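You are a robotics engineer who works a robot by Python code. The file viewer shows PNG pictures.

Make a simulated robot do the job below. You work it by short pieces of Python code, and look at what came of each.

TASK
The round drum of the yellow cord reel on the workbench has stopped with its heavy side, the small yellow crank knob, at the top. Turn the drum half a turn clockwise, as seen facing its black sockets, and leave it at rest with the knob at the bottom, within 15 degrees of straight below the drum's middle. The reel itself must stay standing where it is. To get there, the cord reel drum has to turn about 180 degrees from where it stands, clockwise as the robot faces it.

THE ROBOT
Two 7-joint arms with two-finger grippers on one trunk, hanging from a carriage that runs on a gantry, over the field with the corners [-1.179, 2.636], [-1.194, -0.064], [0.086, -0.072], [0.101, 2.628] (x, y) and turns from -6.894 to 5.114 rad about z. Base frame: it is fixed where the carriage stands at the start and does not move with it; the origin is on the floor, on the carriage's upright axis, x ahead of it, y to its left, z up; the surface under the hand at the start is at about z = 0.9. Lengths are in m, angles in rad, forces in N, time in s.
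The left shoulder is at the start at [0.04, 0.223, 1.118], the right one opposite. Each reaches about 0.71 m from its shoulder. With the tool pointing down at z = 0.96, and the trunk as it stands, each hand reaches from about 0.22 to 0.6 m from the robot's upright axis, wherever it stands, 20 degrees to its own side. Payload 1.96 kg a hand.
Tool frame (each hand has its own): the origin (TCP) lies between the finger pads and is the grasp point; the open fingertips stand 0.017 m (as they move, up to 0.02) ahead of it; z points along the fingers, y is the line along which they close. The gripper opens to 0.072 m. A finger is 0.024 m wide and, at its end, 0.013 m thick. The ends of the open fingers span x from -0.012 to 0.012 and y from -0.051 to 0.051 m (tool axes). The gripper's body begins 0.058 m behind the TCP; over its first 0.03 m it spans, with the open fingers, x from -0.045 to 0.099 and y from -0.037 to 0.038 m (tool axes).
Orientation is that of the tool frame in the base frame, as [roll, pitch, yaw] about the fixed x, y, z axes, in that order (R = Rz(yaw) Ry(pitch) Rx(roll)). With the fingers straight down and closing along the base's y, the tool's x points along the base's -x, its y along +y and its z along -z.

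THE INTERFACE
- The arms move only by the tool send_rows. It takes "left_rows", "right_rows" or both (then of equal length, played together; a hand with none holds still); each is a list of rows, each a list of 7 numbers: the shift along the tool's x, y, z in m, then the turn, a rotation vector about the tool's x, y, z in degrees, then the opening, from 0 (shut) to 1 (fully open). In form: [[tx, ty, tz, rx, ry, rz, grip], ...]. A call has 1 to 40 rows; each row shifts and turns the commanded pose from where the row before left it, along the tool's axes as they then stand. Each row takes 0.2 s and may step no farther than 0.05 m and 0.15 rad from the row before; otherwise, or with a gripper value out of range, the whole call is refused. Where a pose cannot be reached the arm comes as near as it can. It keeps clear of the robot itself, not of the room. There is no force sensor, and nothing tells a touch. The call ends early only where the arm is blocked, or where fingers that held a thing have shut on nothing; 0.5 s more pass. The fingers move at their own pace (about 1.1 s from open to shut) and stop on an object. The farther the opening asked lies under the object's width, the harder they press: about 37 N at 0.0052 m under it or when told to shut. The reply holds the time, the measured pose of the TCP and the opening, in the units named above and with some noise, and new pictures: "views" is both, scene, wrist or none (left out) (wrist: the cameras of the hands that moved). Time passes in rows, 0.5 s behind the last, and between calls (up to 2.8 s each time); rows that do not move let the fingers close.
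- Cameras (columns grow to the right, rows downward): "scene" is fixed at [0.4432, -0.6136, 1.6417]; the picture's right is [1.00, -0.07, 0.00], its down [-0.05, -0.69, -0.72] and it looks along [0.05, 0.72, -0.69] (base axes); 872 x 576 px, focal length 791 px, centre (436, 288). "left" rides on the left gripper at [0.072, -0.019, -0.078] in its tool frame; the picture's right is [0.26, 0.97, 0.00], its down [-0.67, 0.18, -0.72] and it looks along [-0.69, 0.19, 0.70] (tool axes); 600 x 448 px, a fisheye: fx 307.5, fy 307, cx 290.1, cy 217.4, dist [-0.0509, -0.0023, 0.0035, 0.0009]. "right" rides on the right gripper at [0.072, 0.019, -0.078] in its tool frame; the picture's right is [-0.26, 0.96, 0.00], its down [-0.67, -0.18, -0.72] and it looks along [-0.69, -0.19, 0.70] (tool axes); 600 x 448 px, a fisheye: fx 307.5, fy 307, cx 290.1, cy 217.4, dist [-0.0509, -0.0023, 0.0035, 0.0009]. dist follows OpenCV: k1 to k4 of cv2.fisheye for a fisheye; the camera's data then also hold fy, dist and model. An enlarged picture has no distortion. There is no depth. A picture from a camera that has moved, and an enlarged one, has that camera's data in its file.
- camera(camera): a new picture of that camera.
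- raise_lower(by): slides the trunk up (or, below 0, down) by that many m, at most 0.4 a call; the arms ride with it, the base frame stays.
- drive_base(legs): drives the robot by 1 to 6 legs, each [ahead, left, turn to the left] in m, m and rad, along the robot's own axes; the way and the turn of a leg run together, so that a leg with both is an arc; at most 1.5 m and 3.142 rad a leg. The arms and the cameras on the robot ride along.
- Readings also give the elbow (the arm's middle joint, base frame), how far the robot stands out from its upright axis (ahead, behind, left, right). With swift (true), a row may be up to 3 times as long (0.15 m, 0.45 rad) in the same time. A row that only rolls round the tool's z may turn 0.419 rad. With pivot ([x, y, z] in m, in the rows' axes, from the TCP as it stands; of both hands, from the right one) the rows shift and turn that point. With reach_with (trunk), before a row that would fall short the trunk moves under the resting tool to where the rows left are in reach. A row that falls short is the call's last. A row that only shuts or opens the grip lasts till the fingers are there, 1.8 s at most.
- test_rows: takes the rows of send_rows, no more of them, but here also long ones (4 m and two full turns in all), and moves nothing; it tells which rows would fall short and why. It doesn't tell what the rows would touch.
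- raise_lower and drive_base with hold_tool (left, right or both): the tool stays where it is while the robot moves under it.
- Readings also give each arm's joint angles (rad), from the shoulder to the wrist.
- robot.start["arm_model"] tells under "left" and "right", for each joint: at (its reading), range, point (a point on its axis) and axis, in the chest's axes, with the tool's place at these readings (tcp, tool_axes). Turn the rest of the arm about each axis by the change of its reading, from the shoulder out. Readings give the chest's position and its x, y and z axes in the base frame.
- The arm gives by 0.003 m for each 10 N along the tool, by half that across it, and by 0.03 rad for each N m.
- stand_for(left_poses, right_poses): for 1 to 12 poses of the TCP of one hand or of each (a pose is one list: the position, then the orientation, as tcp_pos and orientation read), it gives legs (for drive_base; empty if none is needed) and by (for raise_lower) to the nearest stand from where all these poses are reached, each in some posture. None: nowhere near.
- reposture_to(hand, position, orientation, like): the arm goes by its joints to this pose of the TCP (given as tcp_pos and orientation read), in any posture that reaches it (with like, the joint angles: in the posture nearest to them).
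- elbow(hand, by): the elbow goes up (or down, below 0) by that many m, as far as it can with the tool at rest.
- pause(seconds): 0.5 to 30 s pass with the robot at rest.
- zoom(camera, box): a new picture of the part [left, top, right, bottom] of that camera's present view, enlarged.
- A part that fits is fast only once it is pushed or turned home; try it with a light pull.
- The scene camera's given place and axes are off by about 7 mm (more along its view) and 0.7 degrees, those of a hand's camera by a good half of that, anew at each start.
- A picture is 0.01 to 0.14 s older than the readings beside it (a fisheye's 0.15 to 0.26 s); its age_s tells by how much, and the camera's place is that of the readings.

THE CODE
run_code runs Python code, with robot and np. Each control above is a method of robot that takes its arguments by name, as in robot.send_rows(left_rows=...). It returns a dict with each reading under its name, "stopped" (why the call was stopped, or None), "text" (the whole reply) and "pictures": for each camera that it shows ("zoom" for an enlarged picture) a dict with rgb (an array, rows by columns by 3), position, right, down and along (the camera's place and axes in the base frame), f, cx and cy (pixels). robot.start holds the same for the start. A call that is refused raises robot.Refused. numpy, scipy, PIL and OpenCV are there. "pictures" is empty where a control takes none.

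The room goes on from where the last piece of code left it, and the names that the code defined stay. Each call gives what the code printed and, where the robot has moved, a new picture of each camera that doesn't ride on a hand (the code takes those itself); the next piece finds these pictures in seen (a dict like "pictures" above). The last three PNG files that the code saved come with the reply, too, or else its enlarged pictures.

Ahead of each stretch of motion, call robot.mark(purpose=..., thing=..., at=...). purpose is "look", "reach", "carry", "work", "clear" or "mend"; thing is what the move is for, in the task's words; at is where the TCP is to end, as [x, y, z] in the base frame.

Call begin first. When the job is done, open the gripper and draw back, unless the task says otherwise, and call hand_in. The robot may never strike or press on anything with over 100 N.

Request:
begin()

```text
The code runs in /workdir/runs/start0.
t: 0.0
left_tcp_pos: [0.3864, 0.0755, 1.2841]
left_orientation: [-3.141, -0.001, -3.141]
left_width: 0.0719
left_joint angles: [2.794, -0.201, 0.332, 0.869, 0.215, -1.885, 0.175]
left_elbow: [0.1527, 0.1617, 1.3474]
right_tcp_pos: [0.3329, -0.3061, 1.2318]
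right_orientation: [3.141, -0.001, 3.14]
right_width: 0.072
right_joint angles: [2.96, 0.23, -0.316, 1.3, -1.424, -1.731, 1.066]
right_elbow: [0.1137, -0.2917, 1.3617]
trunk travel left (down, up): [-0.521, 0.319]
robot x, y, heading: [0.0007, 0.0022, 0.002]
stands out: [0.432, 0.094, 0.283, 0.417]
chest position: [0.0005, 0.0005, 1.1174]
chest axes: [[1.0, 0.0, 0.0], [0.0, 1.0, 0.0], [0.0, 0.0, 1.0]]
at 0 s; pictures: scene
```

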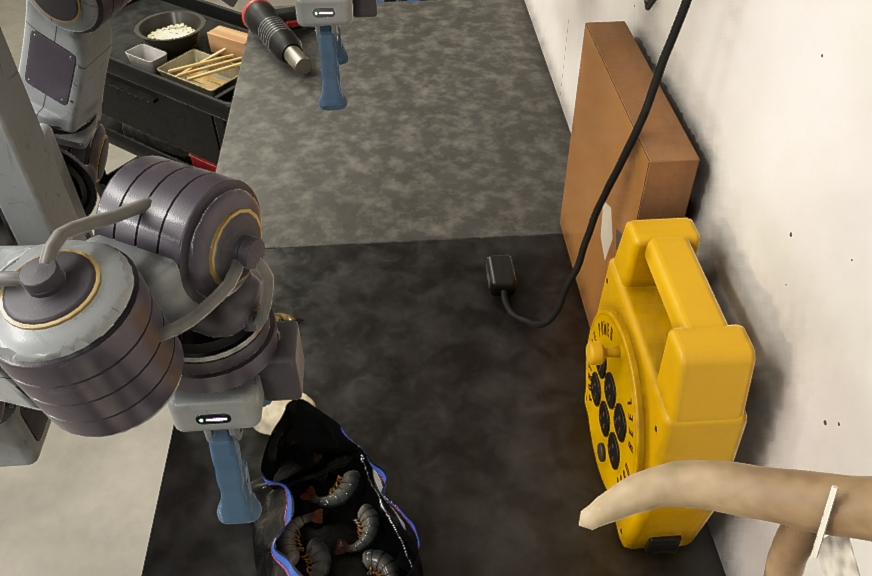

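```python
from PIL import Image
import json
print(robot.start.keys())
print(robot.start['arm_model'])
for c in ['left','right']:
    r=robot.camera(camera=c)
    p=r['pictures'][c]
    print({k:v for k,v in p.items() if k!='rgb'})
    Image.fromarray(p['rgb']).save(f'{c}0.png')
    globals()[c+'0']=p
r=robot.zoom(camera='scene',box=[540,200,800,570])
Image.fromarray(r['pictures']['zoom']['rgb']).save('z.png')
z0=r['pictures']['zoom']
print({k:v for k,v in z0.items() if k!='rgb'}, z0['rgb'].shape)
```

```text
dict_keys(['stopped', 'text', 't', 'left_tcp_pos', 'left_orientation', 'left_width', 'left_joint angles', 'left_elbow', 'right_tcp_pos', 'right_orientation', 'right_width', 'right_joint angles', 'right_elbow', 'trunk travel left (down, up)', 'robot x, y, heading', 'stands out', 'chest position', 'chest axes', 'pictures', 'arm_model'])
{'left': {'at': [2.79427, -0.20001, 0.33126, 0.869, 0.2145, -1.88583, 0.17541], 'range': [[-1.15192, 2.96706], [-0.40143, 2.56563], [-2.56563, 2.56563], [0.03491, 2.51327], [-1.46608, 1.46608], [-2.00713, 2.00713], [-3.00197, 3.00197]], 'point': [[0.04, 0.1579, 0.0], [0.04, 0.2227, 0.0], [0.0661, 0.2071, 0.0721], [0.151, 0.162, 0.2295], [0.3216, 0.0877, 0.3177], [0.3866, 0.0762, 0.3391], [0.3866, 0.0762, 0.2841]], 'axis': [[0.0, -1.0, 0.0], [-0.9403, 0.0, 0.3405], [-0.3337, 0.1988, -0.9215], [0.3697, 0.9268, 0.066], [-0.305, 0.0539, 0.9508], [-0.1744, -0.9847, -0.0001], [0.0001, -0.0001, 1.0]], 'slides': [False, False, False, False, False, False, False], 'tcp': [0.3866, 0.0762, 0.1661], 'tool_axes': [[-1.0, -0.0001, 0.0001], [-0.0001, 1.0, 0.0001], [-0.0001, 0.0001, -1.0]]}, 'right': {'at': [2.96008, 0.23108, -0.31608, 1.29975, -1.42489, -1.73102, 1.06622], 'range': [[-1.15192, 2.96706], [-0.40143, 2.56563], [-2.56563, 2.56563], [0.03491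, 2.51327], [-1.46608, 1.46608], [-2.00713, 2.00713], [-3.00197, 3.00197]], 'point': [[0.04, -0.1579, 0.0], [0.04, -0.2227, 0.0], [0.0537, -0.2406, 0.0749], [0.1114, -0.2907, 0.2428], [0.3001, -0.3666, 0.275], [0.3332, -0.3066, 0.2861], [0.3332, -0.3066, 0.2311]], 'axis': [[0.0, -1.0, 0.0], [0.9836, 0.0, -0.1806], [0.1758, -0.229, 0.9574], [0.345, 0.9252, 0.1579], [0.0775, 0.1396, -0.9872], [0.8753, -0.4835, 0.0003], [0.0003, -0.0001, -1.0]], 'slides': [False, False, False, False, False, False, False], 'tcp': [0.3333, -0.3066, 0.1131], 'tool_axes': [[-1.0, 0.0001, -0.0003], [0.0001, 1.0, -0.0001], [0.0003, -0.0001, -1.0]]}}
{'position': array([0.3149, 0.0574, 1.3611]), 'right': array([-2.620e-01,  9.651e-01, -7.000e-04]), 'down': array([0.6752, 0.1838, 0.7144]), 'along': array([ 0.6895,  0.1867, -0.6998]), 'f': 307.5, 'cx': 290.1, 'cy': 217.4, 'fy': 307.0, 'dist': array([-0.0509, -0.0023,  0.0035,  0.0009]), 'model': 'fisheye', 'age_s': 0.207}
{'position': array([ 0.2619, -0.2859,  1.3087]), 'right': array([2.624e-01, 9.649e-01, 9.000e-04]), 'down': array([ 0.6734, -0.1839,  0.7161]), 'along': array([ 0.6912, -0.1873, -0.698 ]), 'f': 307.5, 'cx': 290.1, 'cy': 217.4, 'fy': 307.0, 'dist': array([-0.0509, -0.0023,  0.0035,  0.0009]), 'model': 'fisheye', 'age_s': 0.176}
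{'position': array([ 0.4432, -0.6136,  1.6417]), 'right': array([ 0.9978, -0.0666,  0.    ]), 'down': array([-0.0459, -0.6873, -0.7249]), 'along': array([ 0.0483,  0.7233, -0.6888]), 'f': 1231.8, 'cx': 193.3, 'cy': 137.0, 'age_s': 0.021} (576, 872, 3)
at 0 s; pictures: left0.png, right0.png, z.png
```

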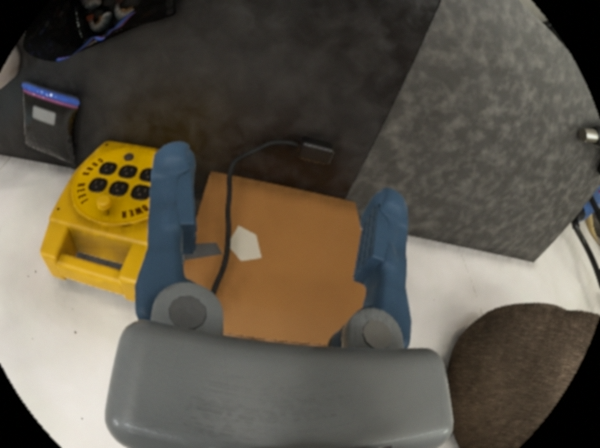

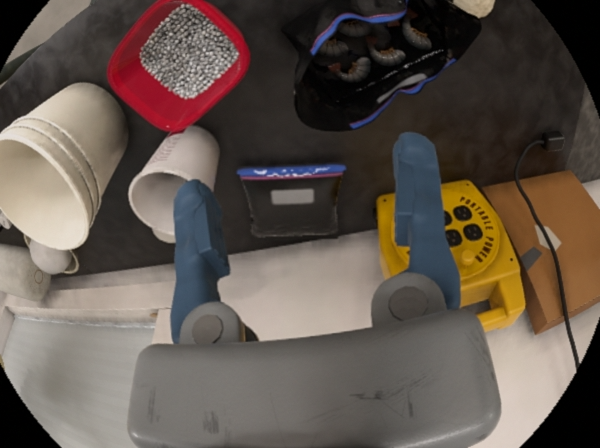

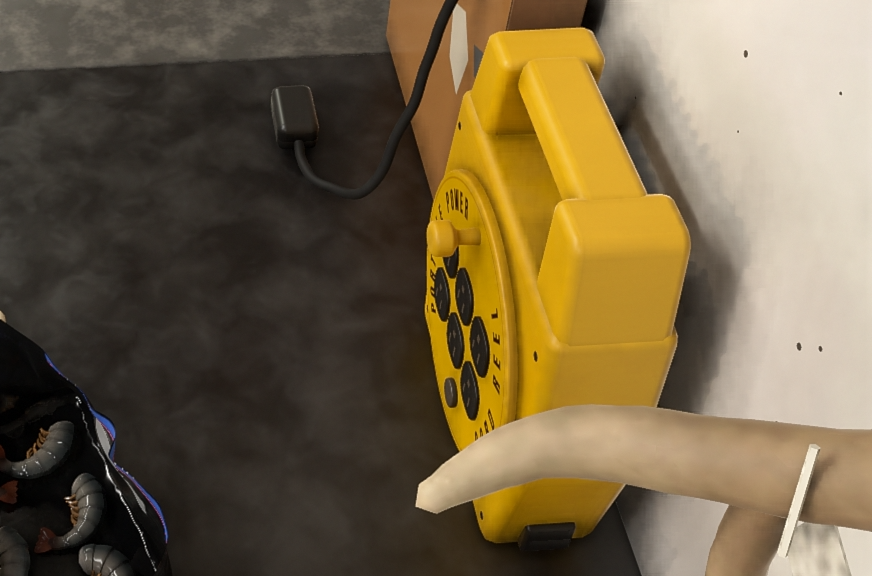

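```python
def zoom(c,box,name):
    r=robot.zoom(camera=c,box=box)
    p=r['pictures']['zoom']
    Image.fromarray(p['rgb']).save(name+'.png')
    print(name,{k:v for k,v in p.items() if k!='rgb'},p['rgb'].shape)
    return p
zs=zoom('scene',[540,295,700,505],'zs')
zl=zoom('left',[40,130,200,290],'zl')
zr=zoom('right',[380,170,540,330],'zr')
```

```text
zs {'position': array([ 0.4432, -0.6136,  1.6417]), 'right': array([ 0.9978, -0.0666,  0.    ]), 'down': array([-0.0459, -0.6873, -0.7249]), 'along': array([ 0.0483,  0.7233, -0.6888]), 'f': 2170.4, 'cx': -68.7, 'cy': -19.2, 'age_s': 0.021} (576, 872, 3)
zl {'position': array([0.3149, 0.0574, 1.3611]), 'right': array([-2.620e-01,  9.651e-01, -7.000e-04]), 'down': array([0.6752, 0.1838, 0.7144]), 'along': array([ 0.6895,  0.1867, -0.6998]), 'f': 681.0, 'cx': 806.4, 'cy': 325.7, 'age_s': 0.207} (600, 600, 3)
zr {'position': array([ 0.2619, -0.2859,  1.3087]), 'right': array([2.624e-01, 9.649e-01, 9.000e-04]), 'down': array([ 0.6734, -0.1839,  0.7161]), 'along': array([ 0.6912, -0.1873, -0.698 ]), 'f': 650.1, 'cx': -197.7, 'cy': 190.2, 'age_s': 0.176} (600, 600, 3)
at 0 s; pictures: zs.png, zl.png, zr.png
```

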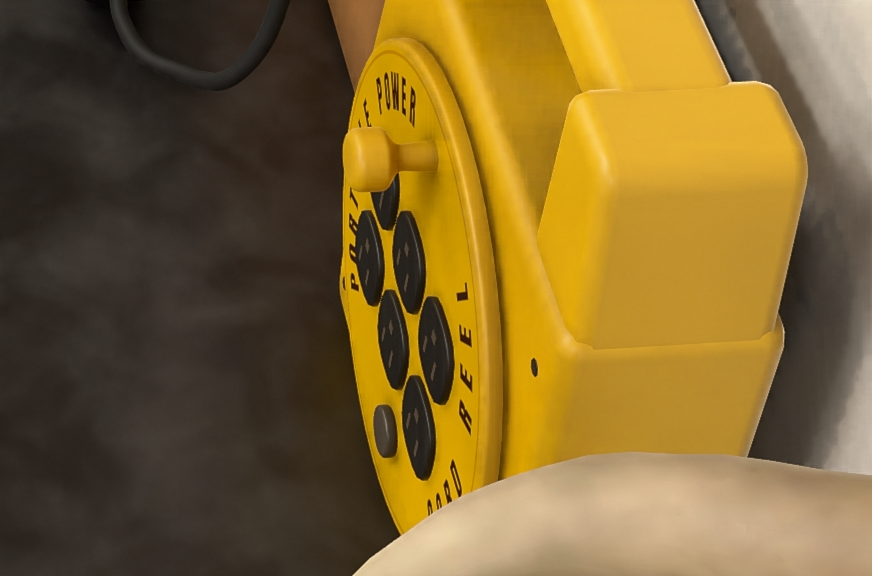

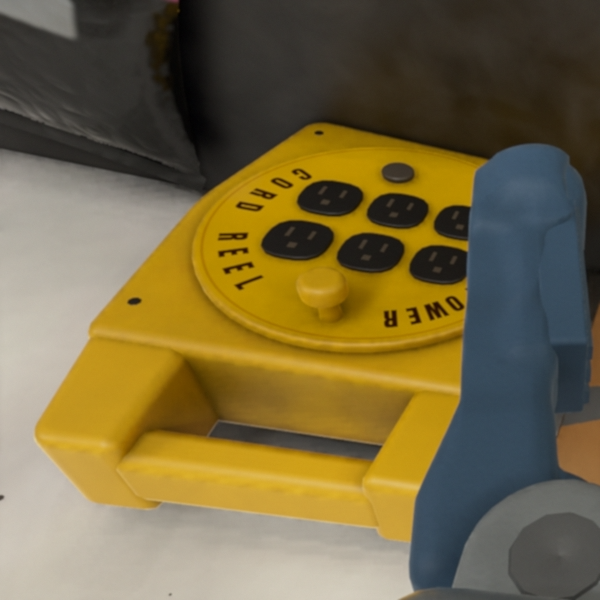

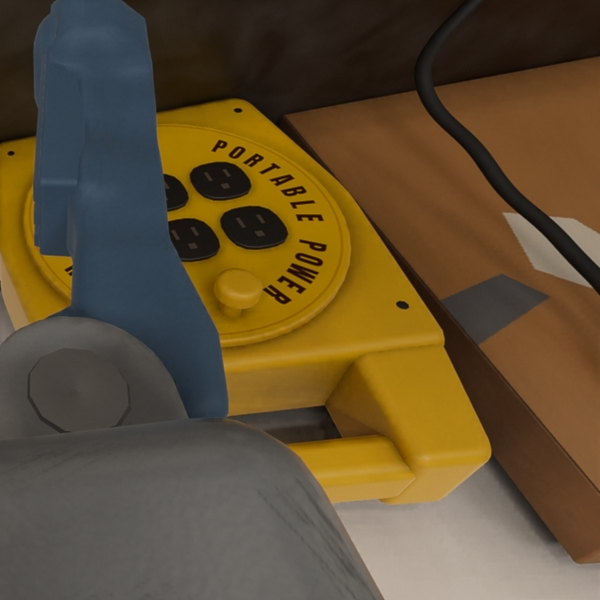

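```python
np.set_printoptions(precision=4,suppress=True)
def ray(p,u,v):
    d=np.array(p['along'])+np.array(p['right'])*(u-p['cx'])/p['f']+np.array(p['down'])*(v-p['cy'])/p.get('fy',p['f'])
    return np.array(p['position']),d/np.linalg.norm(d)
def tri(*obs):
    A=np.zeros((3,3));b=np.zeros(3);rs=[]
    for p,u,v in obs:
        o,d=ray(p,u,v);M=np.eye(3)-np.outer(d,d);A+=M;b+=M@o;rs.append((o,M))
    X=np.linalg.solve(A,b)
    return X,[round(float(np.linalg.norm(M@(X-o))),4) for o,M in rs]
def proj(p,X):
    d=np.array(X)-p['position'];z=d@p['along']
    return np.array([p['cx']+p['f']*(d@p['right'])/z,p['cy']+p['f']*(d@p['down'])/z])
F={
'knob':[(zs,368,159),(zl,322,288),(zr,238,290)],
'knobbase':[(zs,433,156),(zl,330,313),(zr,232,311)],
'screwTR':[(zs,534,367),(zl,134,301)],
'screwBL':[(zs,343,283),(zr,238,110)],
'screwTL':[(z0,459,126),(zr,402,305)],
'screwBR':[(z0,481,516),(zl,319,132),(zr,11,153)],
'button':[(zs,383,431),(zl,398,171)],
's_topR':[(zs,434,350),(zl,298,239)],
's_topM':[(zs,407,261),(zl,371,251),(zr,188,239)],
's_botR':[(zs,417,427),(zl,330,197)],
's_botM':[(zs,391,339),(zl,397,209)],
's_botL':[(zs,368,257),(zr,220,180)],
's_topL':[(zl,441,264),(zr,254,226)],
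}
P={}
for k,o in F.items():
    P[k],e=tri(*o);print(k,P[k],e)
```

```text
knob [ 0.6233 -0.1287  1.0895] [0.0025, 0.0013, 0.0032]
knobbase [ 0.6448 -0.1288  1.0894] [0.003, 0.0022, 0.0039]
screwTR [ 0.6541 -0.2255  1.0959] [0.0009, 0.0009]
screwBL [ 0.6574 -0.0434  0.9114] [0.0012, 0.0012]
screwTL [ 0.6555 -0.0366  1.0938] [0.002, 0.002]
screwBR [ 0.6551 -0.2169  0.9144] [0.0015, 0.0016, 0.002]
button [ 0.6449 -0.1484  0.9522] [0.0008, 0.0008]
s_topR [ 0.6455 -0.1726  1.035 ] [0.0006, 0.0006]
s_topM [ 0.6446 -0.1305  1.0343] [0.002, 0.0015, 0.0028]
s_botR [ 0.6458 -0.1742  0.9917] [0.0008, 0.0008]
s_botM [ 0.6456 -0.1342  0.9905] [0.0007, 0.0007]
s_botL [ 0.6481 -0.0888  0.9854] [0.0014, 0.0014]
s_topL [ 0.6403 -0.0899  1.0364] [0.0009, 0.0009]
at 0 s; pictures: none, as the robot has not moved
```

```python
from scipy.spatial.transform import Rotation as Ro
def Rt(a,phi=0,yaw=0):
    a=np.radians(a)
    R=np.array([[-np.cos(a),0,-np.sin(a)],[0,1,0],[np.sin(a),0,-np.cos(a)]]).T
    return Ro.from_euler('z',yaw,degrees=True).as_matrix()@Ro.from_euler('x',phi,degrees=True).as_matrix()@R
def rows_from(p0,R0,poses):
    rows=[];p=np.array(p0);R=R0
    for q,Q,g in poses:
        rows.append([*map(float,R.T@(np.array(q)-p)),*map(float,Ro.from_matrix(R.T@Q).as_rotvec(degrees=True)),float(g)])
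        p=np.array(q);R=Q
    return rows
st=robot.start
p0=np.array(st['right_tcp_pos']);R0=Ro.from_euler('xyz',st['right_orientation']).as_matrix()
C=np.array([0.621,-0.131,1.012]);rr=0.077
for a in (25,30,35):
    R=Rt(a)
    pts=[C+rr*np.array([0,-np.sin(t),np.cos(t)]) for t in np.radians(np.arange(0,181,30))]
    poses=[(pts[0]-0.06*R[:,2],R,0.6)]+[(q,R,0.6) for q in pts]
    t=robot.test_rows(right_rows=rows_from(p0,R0,poses));print(a,t['text'])
    s=robot.stand_for(right_poses=[[*map(float,q),*map(float,Ro.from_matrix(Q).as_euler('xyz'))] for q,Q,g in poses]);print(s['text'])
za=zoom('right',[120,260,360,400],'za')
zb=zoom('right',[270,0,510,160],'zb')
zc=zoom('scene',[200,300,500,576],'zc')
```

```text
25 every row is in reach
legs: [[0.0831, 0.0016, 0.0], [0.0, 0.0, 0.262]]
by: 0.0
30 every row is in reach
legs: [[0.0835, 0.0766, 0.0]]
by: 0.0
35 every row is in reach
legs: [[0.0831, 0.0016, 0.0]]
by: 0.0
za {'position': array([ 0.2619, -0.2859,  1.3087]), 'right': array([0.2624, 0.9649, 0.0009]), 'down': array([ 0.6734, -0.1839,  0.7161]), 'along': array([ 0.6912, -0.1873, -0.698 ]), 'f': 579.6, 'cx': 442.4, 'cy': 21.1, 'age_s': 0.176} (600, 600, 3)
zb {'position': array([ 0.2619, -0.2859,  1.3087]), 'right': array([0.2624, 0.9649, 0.0009]), 'down': array([ 0.6734, -0.1839,  0.7161]), 'along': array([ 0.6912, -0.1873, -0.698 ]), 'f': 440.6, 'cx': 36.1, 'cy': 620.8, 'age_s': 0.176} (600, 600, 3)
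zc {'position': array([ 0.4432, -0.6136,  1.6417]), 'right': array([ 0.9978, -0.0666,  0.    ]), 'down': array([-0.0459, -0.6873, -0.7249]), 'along': array([ 0.0483,  0.7233, -0.6888]), 'f': 1651.4, 'cx': 615.5, 'cy': -25.0, 'age_s': 0.021} (576, 872, 3)
at 0 s; pictures: scene, za.png, zb.png, zc.png
```

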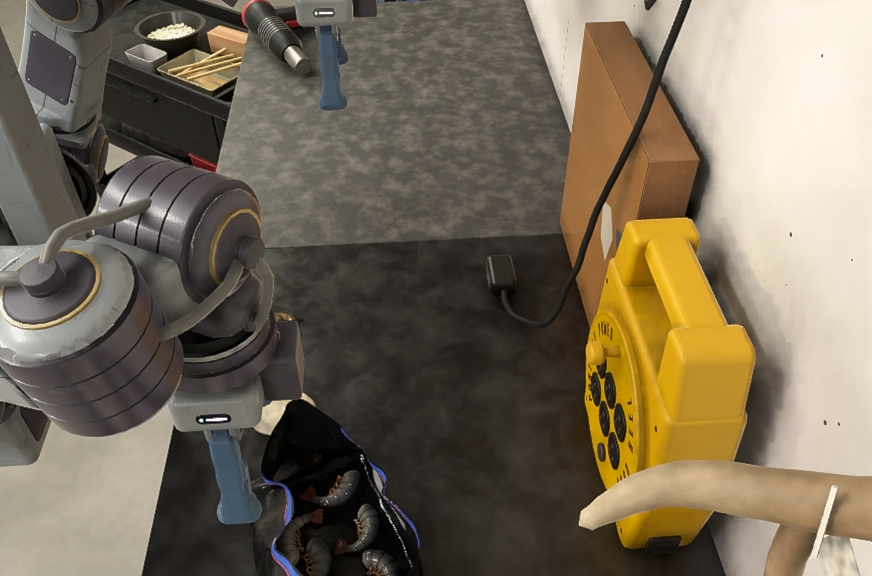

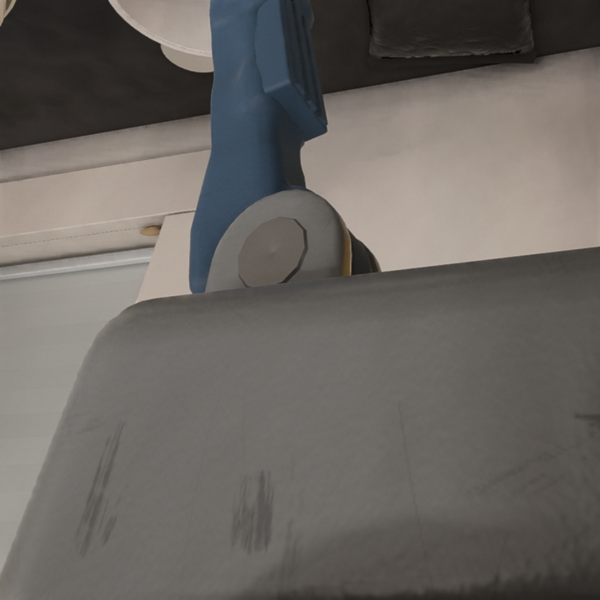

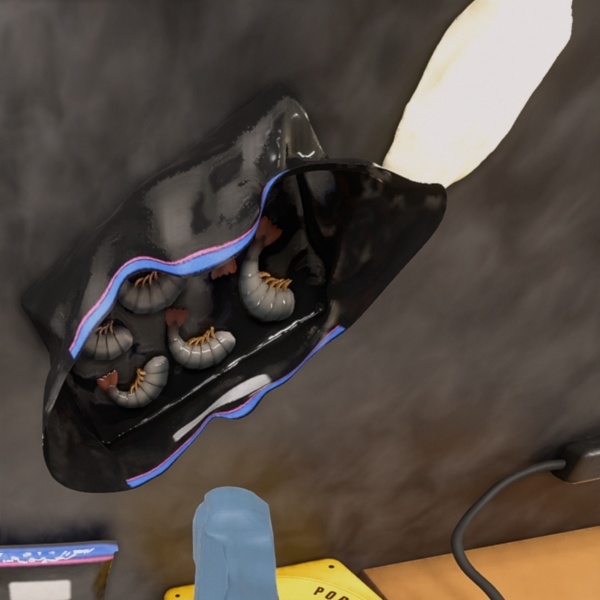

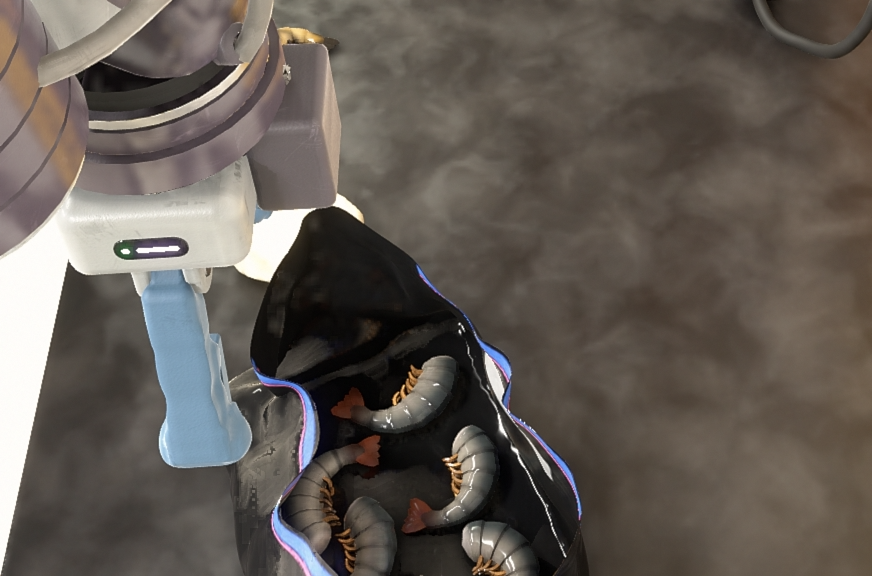

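```python
def onplane(p,u,v,ax,val):
    o,d=ray(p,u,v);return o+d*(val-o[ax])/d[ax]
for y in (-0.33,-0.32,-0.306,-0.29):
    print(y,[onplane(zc,u,v,1,y)-p0 for u,v in [(337,205),(328,45),(341,130),(260,208)]])
print('body corner',onplane(zc,248,255,1,-0.306-0.037)-p0,onplane(zc,75,268,1,-0.306-0.037)-p0)
print('finger tip',onplane(zc,168,465,1,-0.306-0.049)-p0,onplane(zc,235,462,1,-0.306-0.049)-p0)
print('bag corner',tri((zc,325,208),(zb,445,192)))
print('bag zip end',tri((zc,418,266),(zb,343,328)))
print('bag zip end2',tri((zc,253,364),(zb,283,172)))
print('shrimp tail',tri((zc,348,404),(zb,267,231)))
for z in (0.98,1.0,1.02): print(z,onplane(zb,128,485,2,z),onplane(zb,240,416,2,z),onplane(zb,70,488,2,z))
zd=zoom('scene',[250,0,420,120],'zd')
ze=zoom('scene',[590,470,740,576],'ze')
```

```text
-0.33 [array([ 0.0542, -0.0239,  0.0593]), array([ 0.0591, -0.0239,  0.1208]), array([ 0.0587, -0.0239,  0.0895]), array([ 0.0337, -0.0239,  0.0597])]
-0.32 [array([ 0.0522, -0.0139,  0.0469]), array([ 0.0573, -0.0139,  0.1106]), array([ 0.0569, -0.0139,  0.0782]), array([ 0.031 , -0.0139,  0.0474])]
-0.306 [array([0.0495, 0.0001, 0.0296]), array([0.0548, 0.0001, 0.0963]), array([0.0543, 0.0001, 0.0624]), array([0.0273, 0.0001, 0.0301])]
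-0.29 [array([0.0463, 0.0161, 0.0098]), array([0.0519, 0.0161, 0.08  ]), array([0.0514, 0.0161, 0.0443]), array([0.0229, 0.0161, 0.0103])]
body corner [ 0.0313 -0.0369  0.0565] [-0.0141 -0.0369  0.0549]
finger tip [-0.0031 -0.0489 -0.025 ] [ 0.0161 -0.0489 -0.0256]
bag corner (array([ 0.3297, -0.0705,  0.9691]), [0.0006, 0.0006])
bag zip end (array([ 0.3798, -0.1185,  0.9817]), [0.0017, 0.0017])
bag zip end2 (array([ 0.2989, -0.153 ,  0.9557]), [0.001, 0.001])
shrimp tail (array([ 0.3356, -0.1333,  0.8847]), [0.0008, 0.0008])
0.98 [ 0.4546 -0.2606  0.98  ] [ 0.4213 -0.1759  0.98  ] [ 0.4448 -0.3066  0.98  ]
1.0 [ 0.4428 -0.2622  1.    ] [ 0.4116 -0.1826  1.    ] [ 0.4337 -0.3054  1.    ]
1.02 [ 0.4311 -0.2637  1.02  ] [ 0.4019 -0.1893  1.02  ] [ 0.4225 -0.3041  1.02  ]
zd {'position': array([ 0.4432, -0.6136,  1.6417]), 'right': array([ 0.9978, -0.0666,  0.    ]), 'down': array([-0.0459, -0.6873, -0.7249]), 'along': array([ 0.0483,  0.7233, -0.6888]), 'f': 3798.1, 'cx': 920.8, 'cy': 1382.4, 'age_s': 0.021} (576, 872, 3)
ze {'position': array([ 0.4432, -0.6136,  1.6417]), 'right': array([ 0.9978, -0.0666,  0.    ]), 'down': array([-0.0459, -0.6873, -0.7249]), 'along': array([ 0.0483,  0.7233, -0.6888]), 'f': 4299.8, 'cx': -808.4, 'cy': -989.0, 'age_s': 0.021} (576, 872, 3)
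at 0 s; pictures: zd.png, ze.png
```

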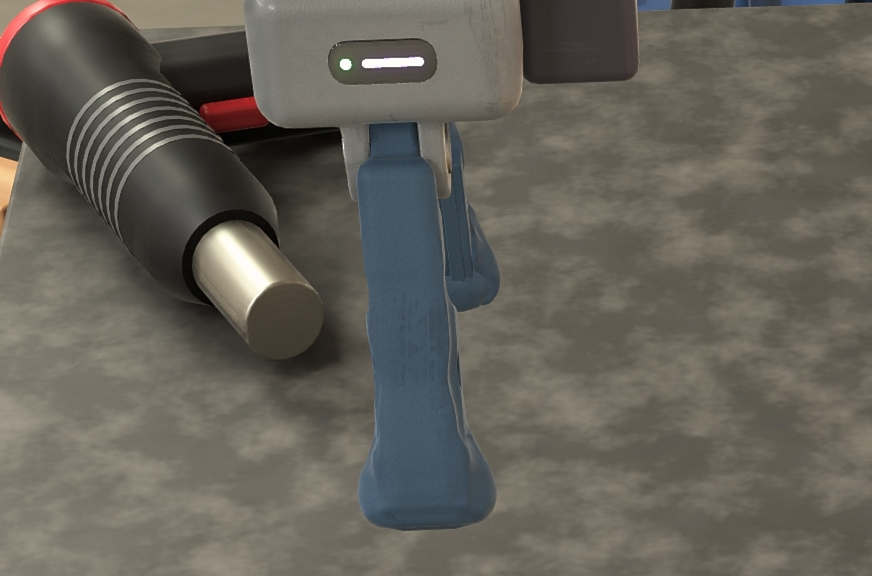

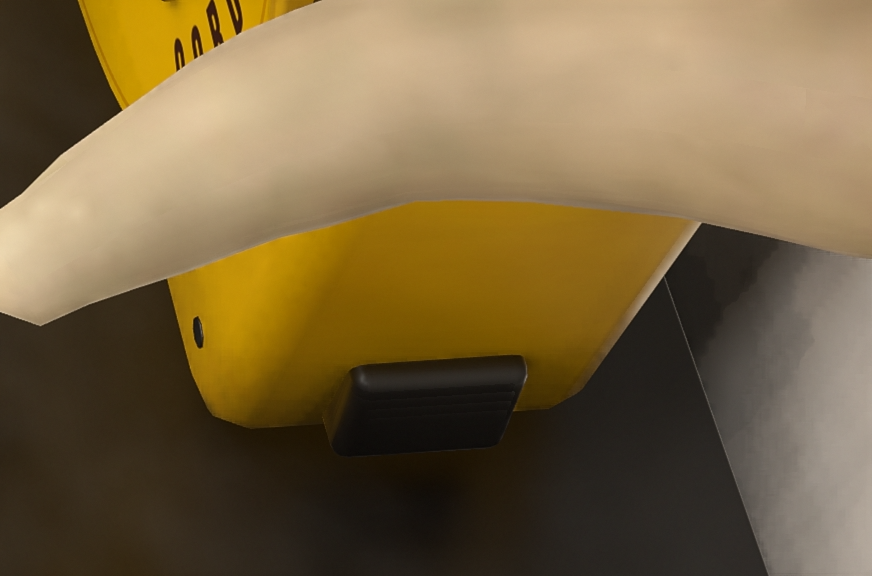

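```python
from scipy.spatial.transform import Slerp
RG=Rt(35)
pre=np.array([0.621,-0.130,1.089])-0.06*RG[:,2]
n=11
w=np.minimum(np.minimum(np.arange(1,n+1),np.arange(n,0,-1)),3.0);s=np.cumsum(w)/w.sum()
sl=Slerp([0,1],Ro.from_matrix([R0,RG]))
poses=[(p0+(pre-p0)*k,sl(min(k,1)).as_matrix(),1-0.4*k) for k in s]
rows=rows_from(p0,R0,poses)
t=robot.test_rows(right_rows=rows);print(t['text'])
if 'every row' in t['text']:
    robot.mark(purpose='reach',thing='crank knob of the cord reel',at=pre.tolist())
    r1=robot.send_rows(right_rows=rows,views='wrist');print(r1['text'])
    r=robot.camera(camera='right');w1=r['pictures']['right'];print(r['text'])
    Image.fromarray(w1['rgb']).save('w1.png')
    print(pre)
```

```text
every row is in reach
t: 2.9
left_tcp_pos: [0.3864, 0.0755, 1.284]
left_orientation: [-3.141, -0.001, -3.141]
left_width: 0.0719
left_joint angles: [2.794, -0.201, 0.332, 0.869, 0.215, -1.885, 0.175]
left_elbow: [0.1527, 0.1617, 1.3474]
right_tcp_pos: [0.5854, -0.129, 1.1369]
right_orientation: [-3.139, 0.614, -3.14]
right_width: 0.043
right_joint angles: [2.398, -0.377, -0.511, 0.984, -0.761, -0.663, 0.784]
right_elbow: [0.2257, -0.1401, 1.2821]
right joints allow a turn about the tool's z of: [4.189, -0.349]
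trunk travel left (down, up): [-0.521, 0.319]
robot x, y, heading: [0.0007, 0.0022, 0.002]
stands out: [0.607, 0.094, 0.283, 0.289]
chest position: [0.0005, 0.0005, 1.1174]
chest axes: [[1.0, 0.0, 0.0], [0.0, 1.0, 0.0], [0.0, 0.0, 1.0]]
taken
[ 0.5866 -0.13    1.1381]
at 3 s; pictures: scene, w1.png
```

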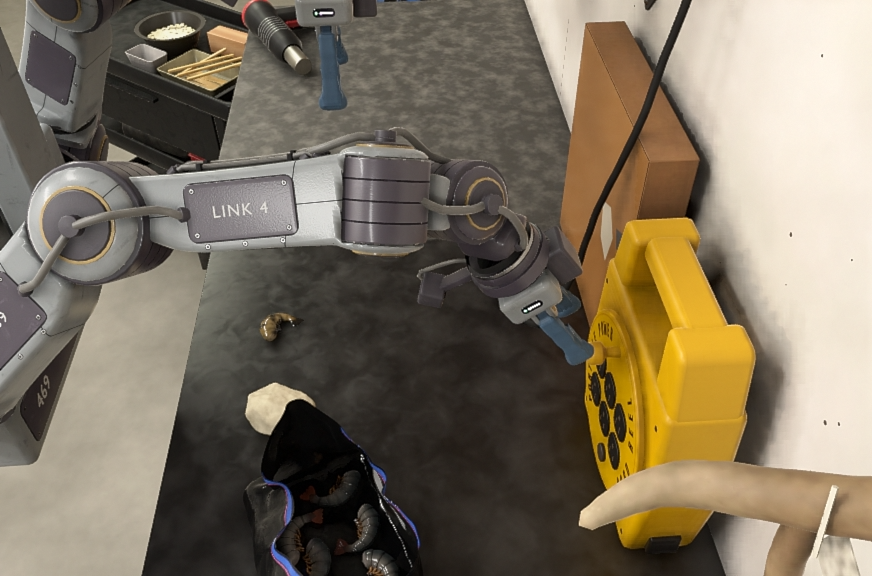

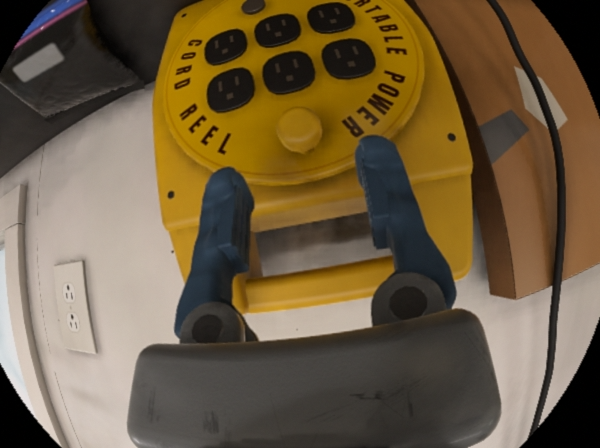

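```python
z1=zoom('right',[150,0,470,220],'z1')
z2=zoom('right',[255,85,345,175],'z2')
z3=zoom('scene',[520,280,665,376],'z3')
```

```text
z1 {'position': array([ 0.4808, -0.11  ,  1.1601]), 'right': array([0.2131, 0.966 , 0.1468]), 'down': array([ 0.1397, -0.1789,  0.9739]), 'along': array([ 0.967 , -0.187 , -0.1731]), 'f': 383.8, 'cx': 248.8, 'cy': 510.4, 'age_s': 0.171} (600, 600, 3)
z2 {'position': array([ 0.4808, -0.11  ,  1.1601]), 'right': array([0.2131, 0.966 , 0.1468]), 'down': array([ 0.1397, -0.1789,  0.9739]), 'along': array([ 0.967 , -0.187 , -0.1731]), 'f': 1805.1, 'cx': 235.3, 'cy': 851.4, 'age_s': 0.171} (600, 600, 3)
z3 {'position': array([ 0.4432, -0.6136,  1.6417]), 'right': array([ 0.9978, -0.0666,  0.    ]), 'down': array([-0.0459, -0.6873, -0.7249]), 'along': array([ 0.0483,  0.7233, -0.6888]), 'f': 4747.6, 'cx': -503.0, 'cy': 48.0, 'age_s': 0.016} (576, 872, 3)
at 3 s; pictures: z1.png, z2.png, z3.png
```

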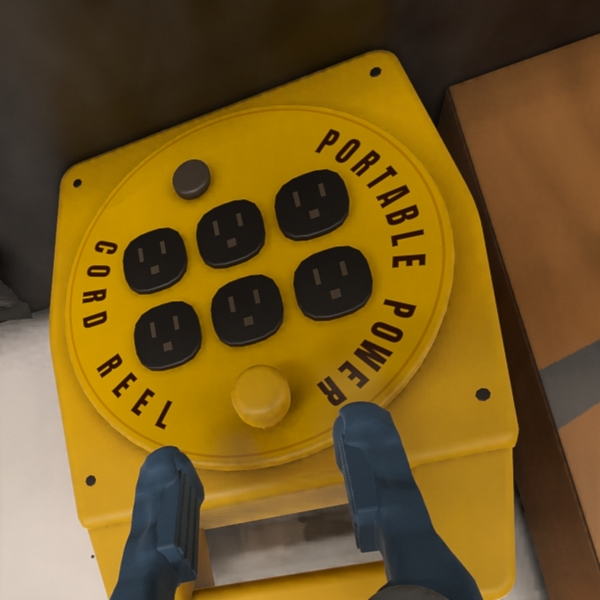

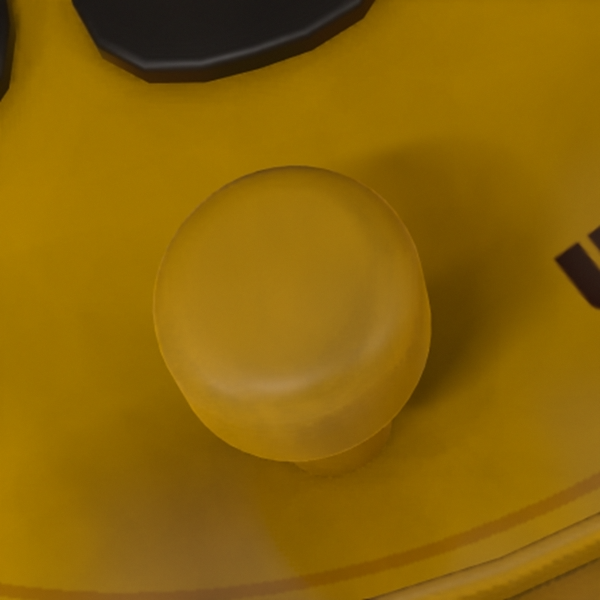

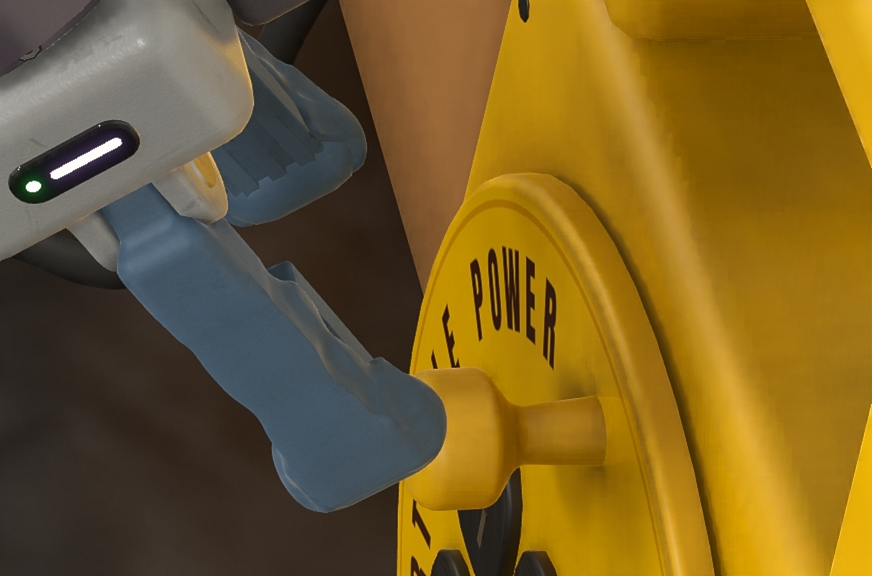

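```python
import cv2
from scipy.optimize import least_squares
from scipy import ndimage as ndi
def refine(p,u,v,dark,rad):
    g=cv2.GaussianBlur(p['rgb'].astype(np.float32)[...,:2].mean(2),(0,0),0.8)
    for it in range(3):
        ui,vi=int(round(u)),int(round(v))
        w=g[vi-rad:vi+rad+1,ui-rad:ui+rad+1]*(-1 if dark else 1)
        c=w[rad-2:rad+3,rad-2:rad+3];pk=c.max();th=(pk+np.median(w))/2
        lab,_=ndi.label(w>th);i,j=np.unravel_index(c.argmax(),c.shape)
        m=(lab==lab[rad-2+i,rad-2+j])*(w-th)
        cy,cx=ndi.center_of_mass(m);u,v=ui-rad+cx,vi-rad+cy
    return u+0.5,v+0.5
V={'z1':z1,'z2':z2,'zr':zr,'zl':zl,'zs':zs,'z0':z0,'z3':z3,'ze':ze,'zc':zc,'zd':zd,'zb':zb}
grp={'z1':0,'z2':0,'zr':0,'zb':0,'zl':1,'zs':2,'z0':2,'z3':2,'ze':2,'zc':2,'zd':2}
G={
'gbR':[('z1',154,270),('zl',324,203),('zs',416,418)],
'gbM':[('z1',231,243),('zl',394,215),('zs',390,329)],
'gbL':[('z1',314,213),('zr',226,185),('zs',367,247)],
'gtR':[('z1',168,352),('zl',291,245),('zs',433,341)],
'gtM':[('z1',249,324),('zl',367,256),('zr',193,245),('zs',405,250)],
'gtL':[('z1',335,294),('zl',439,270),('zr',260,233)],
'sBL':[('z1',375,72),('zr',238,110)],
'sBR':[('z1',77,183),('ze',198,331),('zl',319,132),('zr',11,153)],
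'sTL':[('z1',483,395),('z0',459,126),('zr',402,305)],
'sTR':[('z1',91,481),('zs',534,367),('zl',134,301)],
}
GO={}
for k,o in G.items():
    GO[k]=[]
    for n_,u,v in o:
        uu,vv=refine(V[n_],u,v,k[0]=='s',(20 if n_=='ze' else 10) if k[0]=='s' else 7)
        if np.hypot(uu-u,vv-v)>2.5: print('far',k,n_,u,v,uu,vv);uu,vv=u+.5,v+.5
        GO[k].append((n_,uu,vv))
GO['knob']=[('z2',292,314),('zs',369,160),('zl',322,288),('zr',238,290)]
names=list(GO)
def adj(p,e):
    q=dict(p);B=np.array([p['right'],p['down'],p['along']]).T
    q['position']=p['position']+B@e[:3];B2=B@Ro.from_rotvec(e[3:]).as_matrix()
    q['right'],q['down'],q['along']=B2.T;return q
X0=np.array([tri(*[(V[n_],u,v) for n_,u,v in GO[k]])[0] for k in names])
def res(x):
    E=x[:18].reshape(3,6);X=x[18:].reshape(-1,3);out=[]
    A={n_:adj(V[n_],E[grp[n_]]) for n_ in V}
    for k,Xk in zip(names,X):
        for n_,u,v in GO[k]:
            out+=list((proj(A[n_],Xk)-[u,v])/max(0.6,V[n_]['f']*0.0008))
    for e,(a,b) in zip(E,[(0.0025,0.005),(0.0025,0.005),(0.005,0.008)]):
        out+=list(e[:3]/a)+list(e[3:]/b)
    return np.array(out)
sol=least_squares(res,np.r_[np.zeros(18),X0.ravel()],x_scale=0.001)
E=sol.x[:18].reshape(3,6);X=dict(zip(names,sol.x[18:].reshape(-1,3)))
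print(E,np.sqrt(np.mean(sol.fun**2)))
sd=np.sqrt(np.diag(np.linalg.inv(sol.jac.T@sol.jac)))
for k in names:print(k,X[k])
print(sd[-3:])
# rectified face
def rect(p,x,y0=0.0,y1=-0.27,z1_=1.15,z0_=0.88,s=3000):
    ys=y0-(np.arange(int((y0-y1)*s))+.5)/s;zs_=z1_-(np.arange(int((z1_-z0_)*s))+.5)/s
    Y,Z=np.meshgrid(ys,zs_);D=np.stack([np.full_like(Y,x),Y,Z],-1)-p['position']
    zz=D@p['along'];u=p['cx']+p['f']*(D@p['right'])/zz-.5;v=p['cy']+p['f']*(D@p['down'])/zz-.5
    return cv2.remap(p['rgb'],u.astype(np.float32),v.astype(np.float32),cv2.INTER_CUBIC)
xs=np.mean([X[k][0] for k in names if k[0]=='g']);print(xs)
im=rect(adj(z1,E[0]),xs+0.003);Image.fromarray(im).save('rect.png')
```

```text
far gbR zs 416 418 416.28578985030424 415.49126757698133
far gtR z1 168 352 167.79371760202457 346.6291837553404
far gtR zs 433 341 433.6731956598429 337.46731722701657
far gtM z1 249 324 248.54405766892543 321.1273145328103
[[-0.0033  0.0002  0.0017  0.0006  0.0071  0.0043]
 [ 0.0032 -0.0004 -0.0013  0.0008 -0.003  -0.0062]
 [-0.0015 -0.0035  0.0008  0.0021 -0.0024  0.0039]] 0.9678537717325763
gbR [ 0.6409 -0.1714  1.0026]
gbM [ 0.6406 -0.1311  1.0017]
gbL [ 0.6408 -0.091   1.    ]
gtR [ 0.6411 -0.1699  1.0473]
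gtM [ 0.6408 -0.1294  1.0452]
gtL [ 0.6407 -0.0894  1.043 ]
sBL [ 0.6522 -0.0459  0.9199]
sBR [ 0.6512 -0.2154  0.9202]
sTL [ 0.6513 -0.0387  1.0993]
sTR [ 0.6507 -0.2225  1.0995]
knob [ 0.6208 -0.1277  1.0916]
[0.0017 0.0019 0.0019]
0.6408366184368003
at 3 s; pictures: rect.png
```

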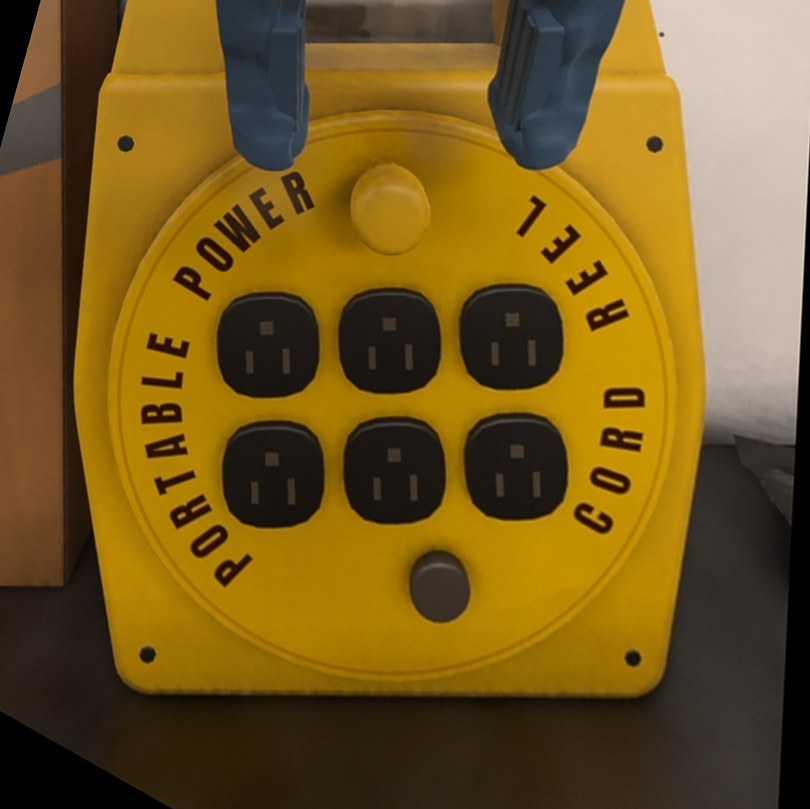

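```python
z4=zoom('right',[170,110,460,370],'z4')
p1=np.array(r1['right_tcp_pos']);R1=Ro.from_euler('xyz',r1['right_orientation']).as_matrix()
def totool(p,pt,Rr):
    q=dict(p);q['position']=Rr.T@(p['position']-pt)
    for k in('right','down','along'):q[k]=Rr.T@p[k]
    return q
q=totool(z4,p1,R1);print({k:v for k,v in q.items() if k!='rgb'})
ims=[]
for pp in (q,adj(q,E[0])):
    im=rect(pp,0.008,0.05,-0.05,0.03,-0.07,s=7000).copy()
    im=np.clip(im.astype(float)*1.7,0,255).astype(np.uint8)
    for k in range(11):
        cv2.line(im,(k*70,0),(k*70,699),(255,0,0) if k==5 else (255,255,255),1)
        cv2.line(im,(0,k*70),(699,k*70),(255,0,0) if k==3 else (255,255,255),1)
    ims.append(im)
Image.fromarray(np.hstack(ims)).save('fing.png')
print(r.keys())
```

```text
z4 {'position': array([ 0.4808, -0.11  ,  1.1601]), 'right': array([0.2131, 0.966 , 0.1468]), 'down': array([ 0.1397, -0.1789,  0.9739]), 'along': array([ 0.967 , -0.187 , -0.1731]), 'f': 508.1, 'cx': 236.4, 'cy': 243.9, 'age_s': 0.171} (600, 600, 3)
{'position': array([ 0.0721,  0.019 , -0.0793]), 'right': array([-0.26  ,  0.9657,  0.0012]), 'down': array([-0.6751, -0.181 , -0.7152]), 'along': array([-0.6904, -0.1867,  0.6989]), 'f': 508.1, 'cx': 236.4, 'cy': 243.9, 'age_s': 0.171}
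dict_keys(['stopped', 'text', 'taken', 'pictures'])
at 3 s; pictures: z4.png, fing.png
```

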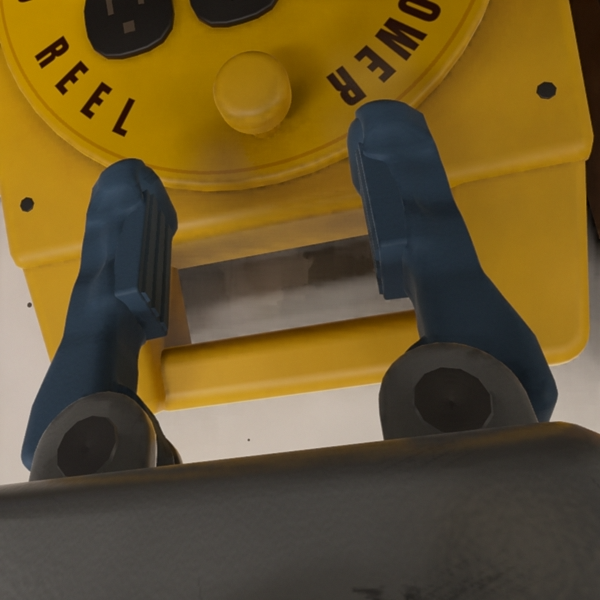

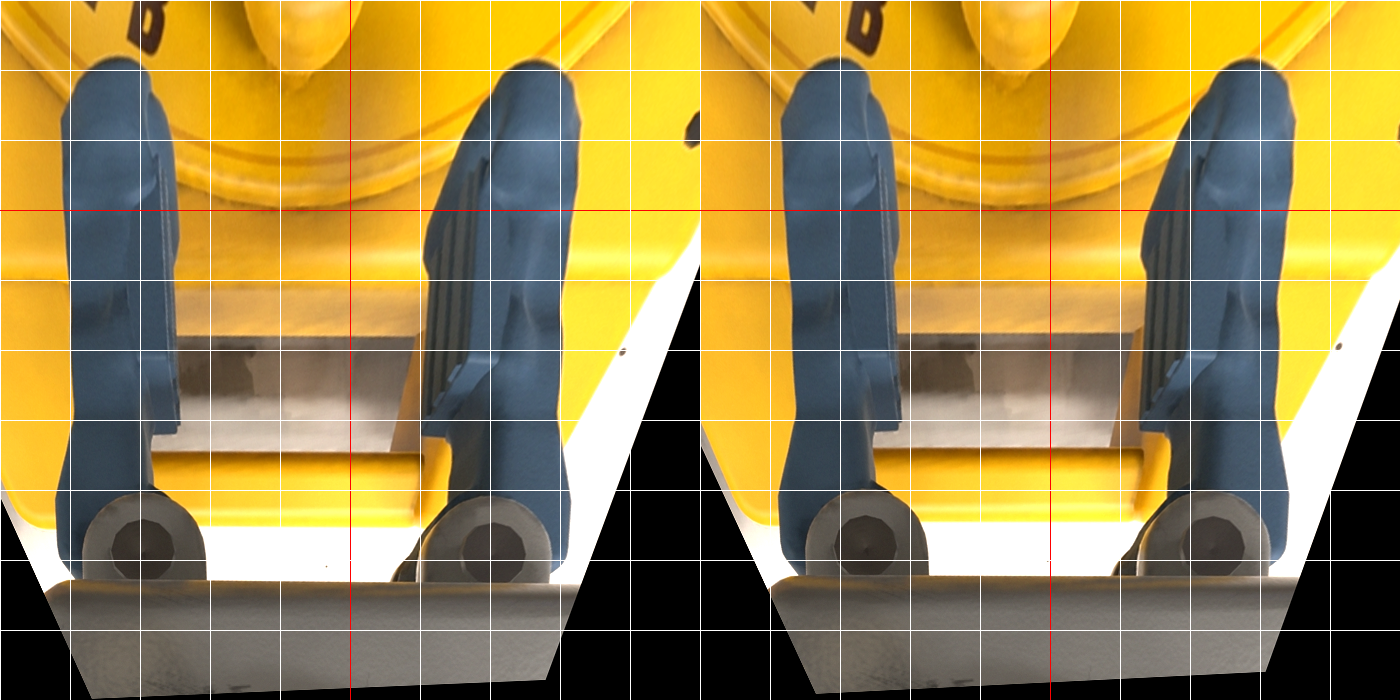

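```python
# symmetric finger features, picked in the nominal rectified picture
def unrect(px,py): return np.array([0.008,0.05-px/7000,0.03-py/7000])
pairs=[((143,551),(494,553)),((157,154),(488,156)),((169,355),(470,357)),((179,432),(424,434))]
pobs=[[proj(q,unrect(*a)),proj(q,unrect(*b))] for a,b in pairs]
px_=[0.010,0.008,0.008,-0.008]
def res2(x):
    out=list(res(x));qq=adj(q,x[:6])
    for (a,b),xx in zip(pobs,px_):
        A=onplane(qq,*a,0,xx);B=onplane(qq,*b,0,xx)
        out+=[(A[1]+B[1])/2/0.0008,(A[2]-B[2])/0.0003]
    return np.array(out)
sol=least_squares(res2,sol.x,x_scale=0.001)
E=sol.x[:18].reshape(3,6);X=dict(zip(names,sol.x[18:].reshape(-1,3)))
print(E,np.sqrt(np.mean(sol.fun**2)),sol.fun[-8:])
sd=np.sqrt(np.diag(np.linalg.inv(sol.jac.T@sol.jac)))
for k in names:print(k,X[k])
print(sd[-3:])
def fproj(p,D):
    D=D-p['position'];a=D@p['right'];b=D@p['down'];c=D@p['along'];h=np.hypot(a,b);th=np.arctan2(h,c);k=p['dist']
    td=th*(1+k[0]*th**2+k[1]*th**4+k[2]*th**6+k[3]*th**8)
    return p['cx']+p['f']*td*a/h,p['cy']+p['fy']*td*b/h
def frect(p,x,y0,y1,z1_,z0_,s):
    ys=y0-(np.arange(int(round((y0-y1)*s)))+.5)/s;zs_=z1_-(np.arange(int(round((z1_-z0_)*s)))+.5)/s
    Y,Z=np.meshgrid(ys,zs_);u,v=fproj(p,np.stack([np.full_like(Y,x),Y,Z],-1))
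    return cv2.remap(p['rgb'],(u-.5).astype(np.float32),(v-.5).astype(np.float32),cv2.INTER_CUBIC)
ims=[]
for pp in (totool(right0,p0,R0),totool(w1,p1,R1)):
    im=frect(adj(pp,E[0]),0.008,0.06,-0.06,0.03,-0.07,6000)
    im=np.clip(im.astype(float)*1.7,0,255).astype(np.uint8)
    for k in range(13):
        cv2.line(im,(k*60,0),(k*60,599),(255,0,0) if k==6 else (200,200,200),1)
        cv2.line(im,(0,k*60),(719,k*60),(255,0,0) if k==3 else (200,200,200),1)
    ims.append(im)
Image.fromarray(np.hstack(ims)).save('fing.png')
# scene check: finger tip corners and knob projected
A3=adj(z3,E[2]);im=z3['rgb'].copy()
for y in(-0.034,-0.023,0.023,0.034):
    for x in(-0.012,0.012):
        u=proj(A3,p1+R1@np.array([x,y,0.019]));cv2.circle(im,(int(u[0]),int(u[1])),3,(255,0,0),-1)
for x in (0.612,0.616,0.620,0.624,0.628,0.644):
    pts=np.array([proj(A3,np.array([x,X['knob'][1]+(0.0112 if x<0.64 else 0.005)*np.cos(t),X['knob'][2]+(0.0112 if x<0.64 else 0.005)*np.sin(t)])) for t in np.linspace(0,6.28,40)])
    cv2.polylines(im,[pts.astype(np.int32)],True,(0,0,255),1)
Image.fromarray(im).save('chk.png')
print('reel foot',onplane(adj(ze,E[2]),250,428,1,-0.222))
```

```text
[[-0.0047  0.0002  0.0018  0.0008  0.0068  0.0045]
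 [ 0.0023 -0.0007 -0.0015  0.001  -0.0037 -0.0057]
 [-0.0016 -0.0028  0.      0.0016 -0.0022  0.0045]] 0.9335357697614439 [ 0.6029 -0.2118 -0.0796  0.0825  0.1568  0.053  -0.3561  0.2323]
gbR [ 0.6408 -0.1728  1.0022]
gbM [ 0.6405 -0.1325  1.0013]
gbL [ 0.6408 -0.0924  0.9996]
gtR [ 0.641  -0.1713  1.0469]
gtM [ 0.6407 -0.1308  1.0448]
gtL [ 0.6407 -0.0908  1.0426]
sBL [ 0.6521 -0.0472  0.9194]
sBR [ 0.651  -0.2168  0.9197]
sTL [ 0.6512 -0.04    1.099 ]
sTR [ 0.6505 -0.2239  1.0992]
knob [ 0.6207 -0.1291  1.0912]
[0.0017 0.0005 0.0017]
reel foot [ 0.6642 -0.222   0.8932]
at 3 s; pictures: fing.png, chk.png
```

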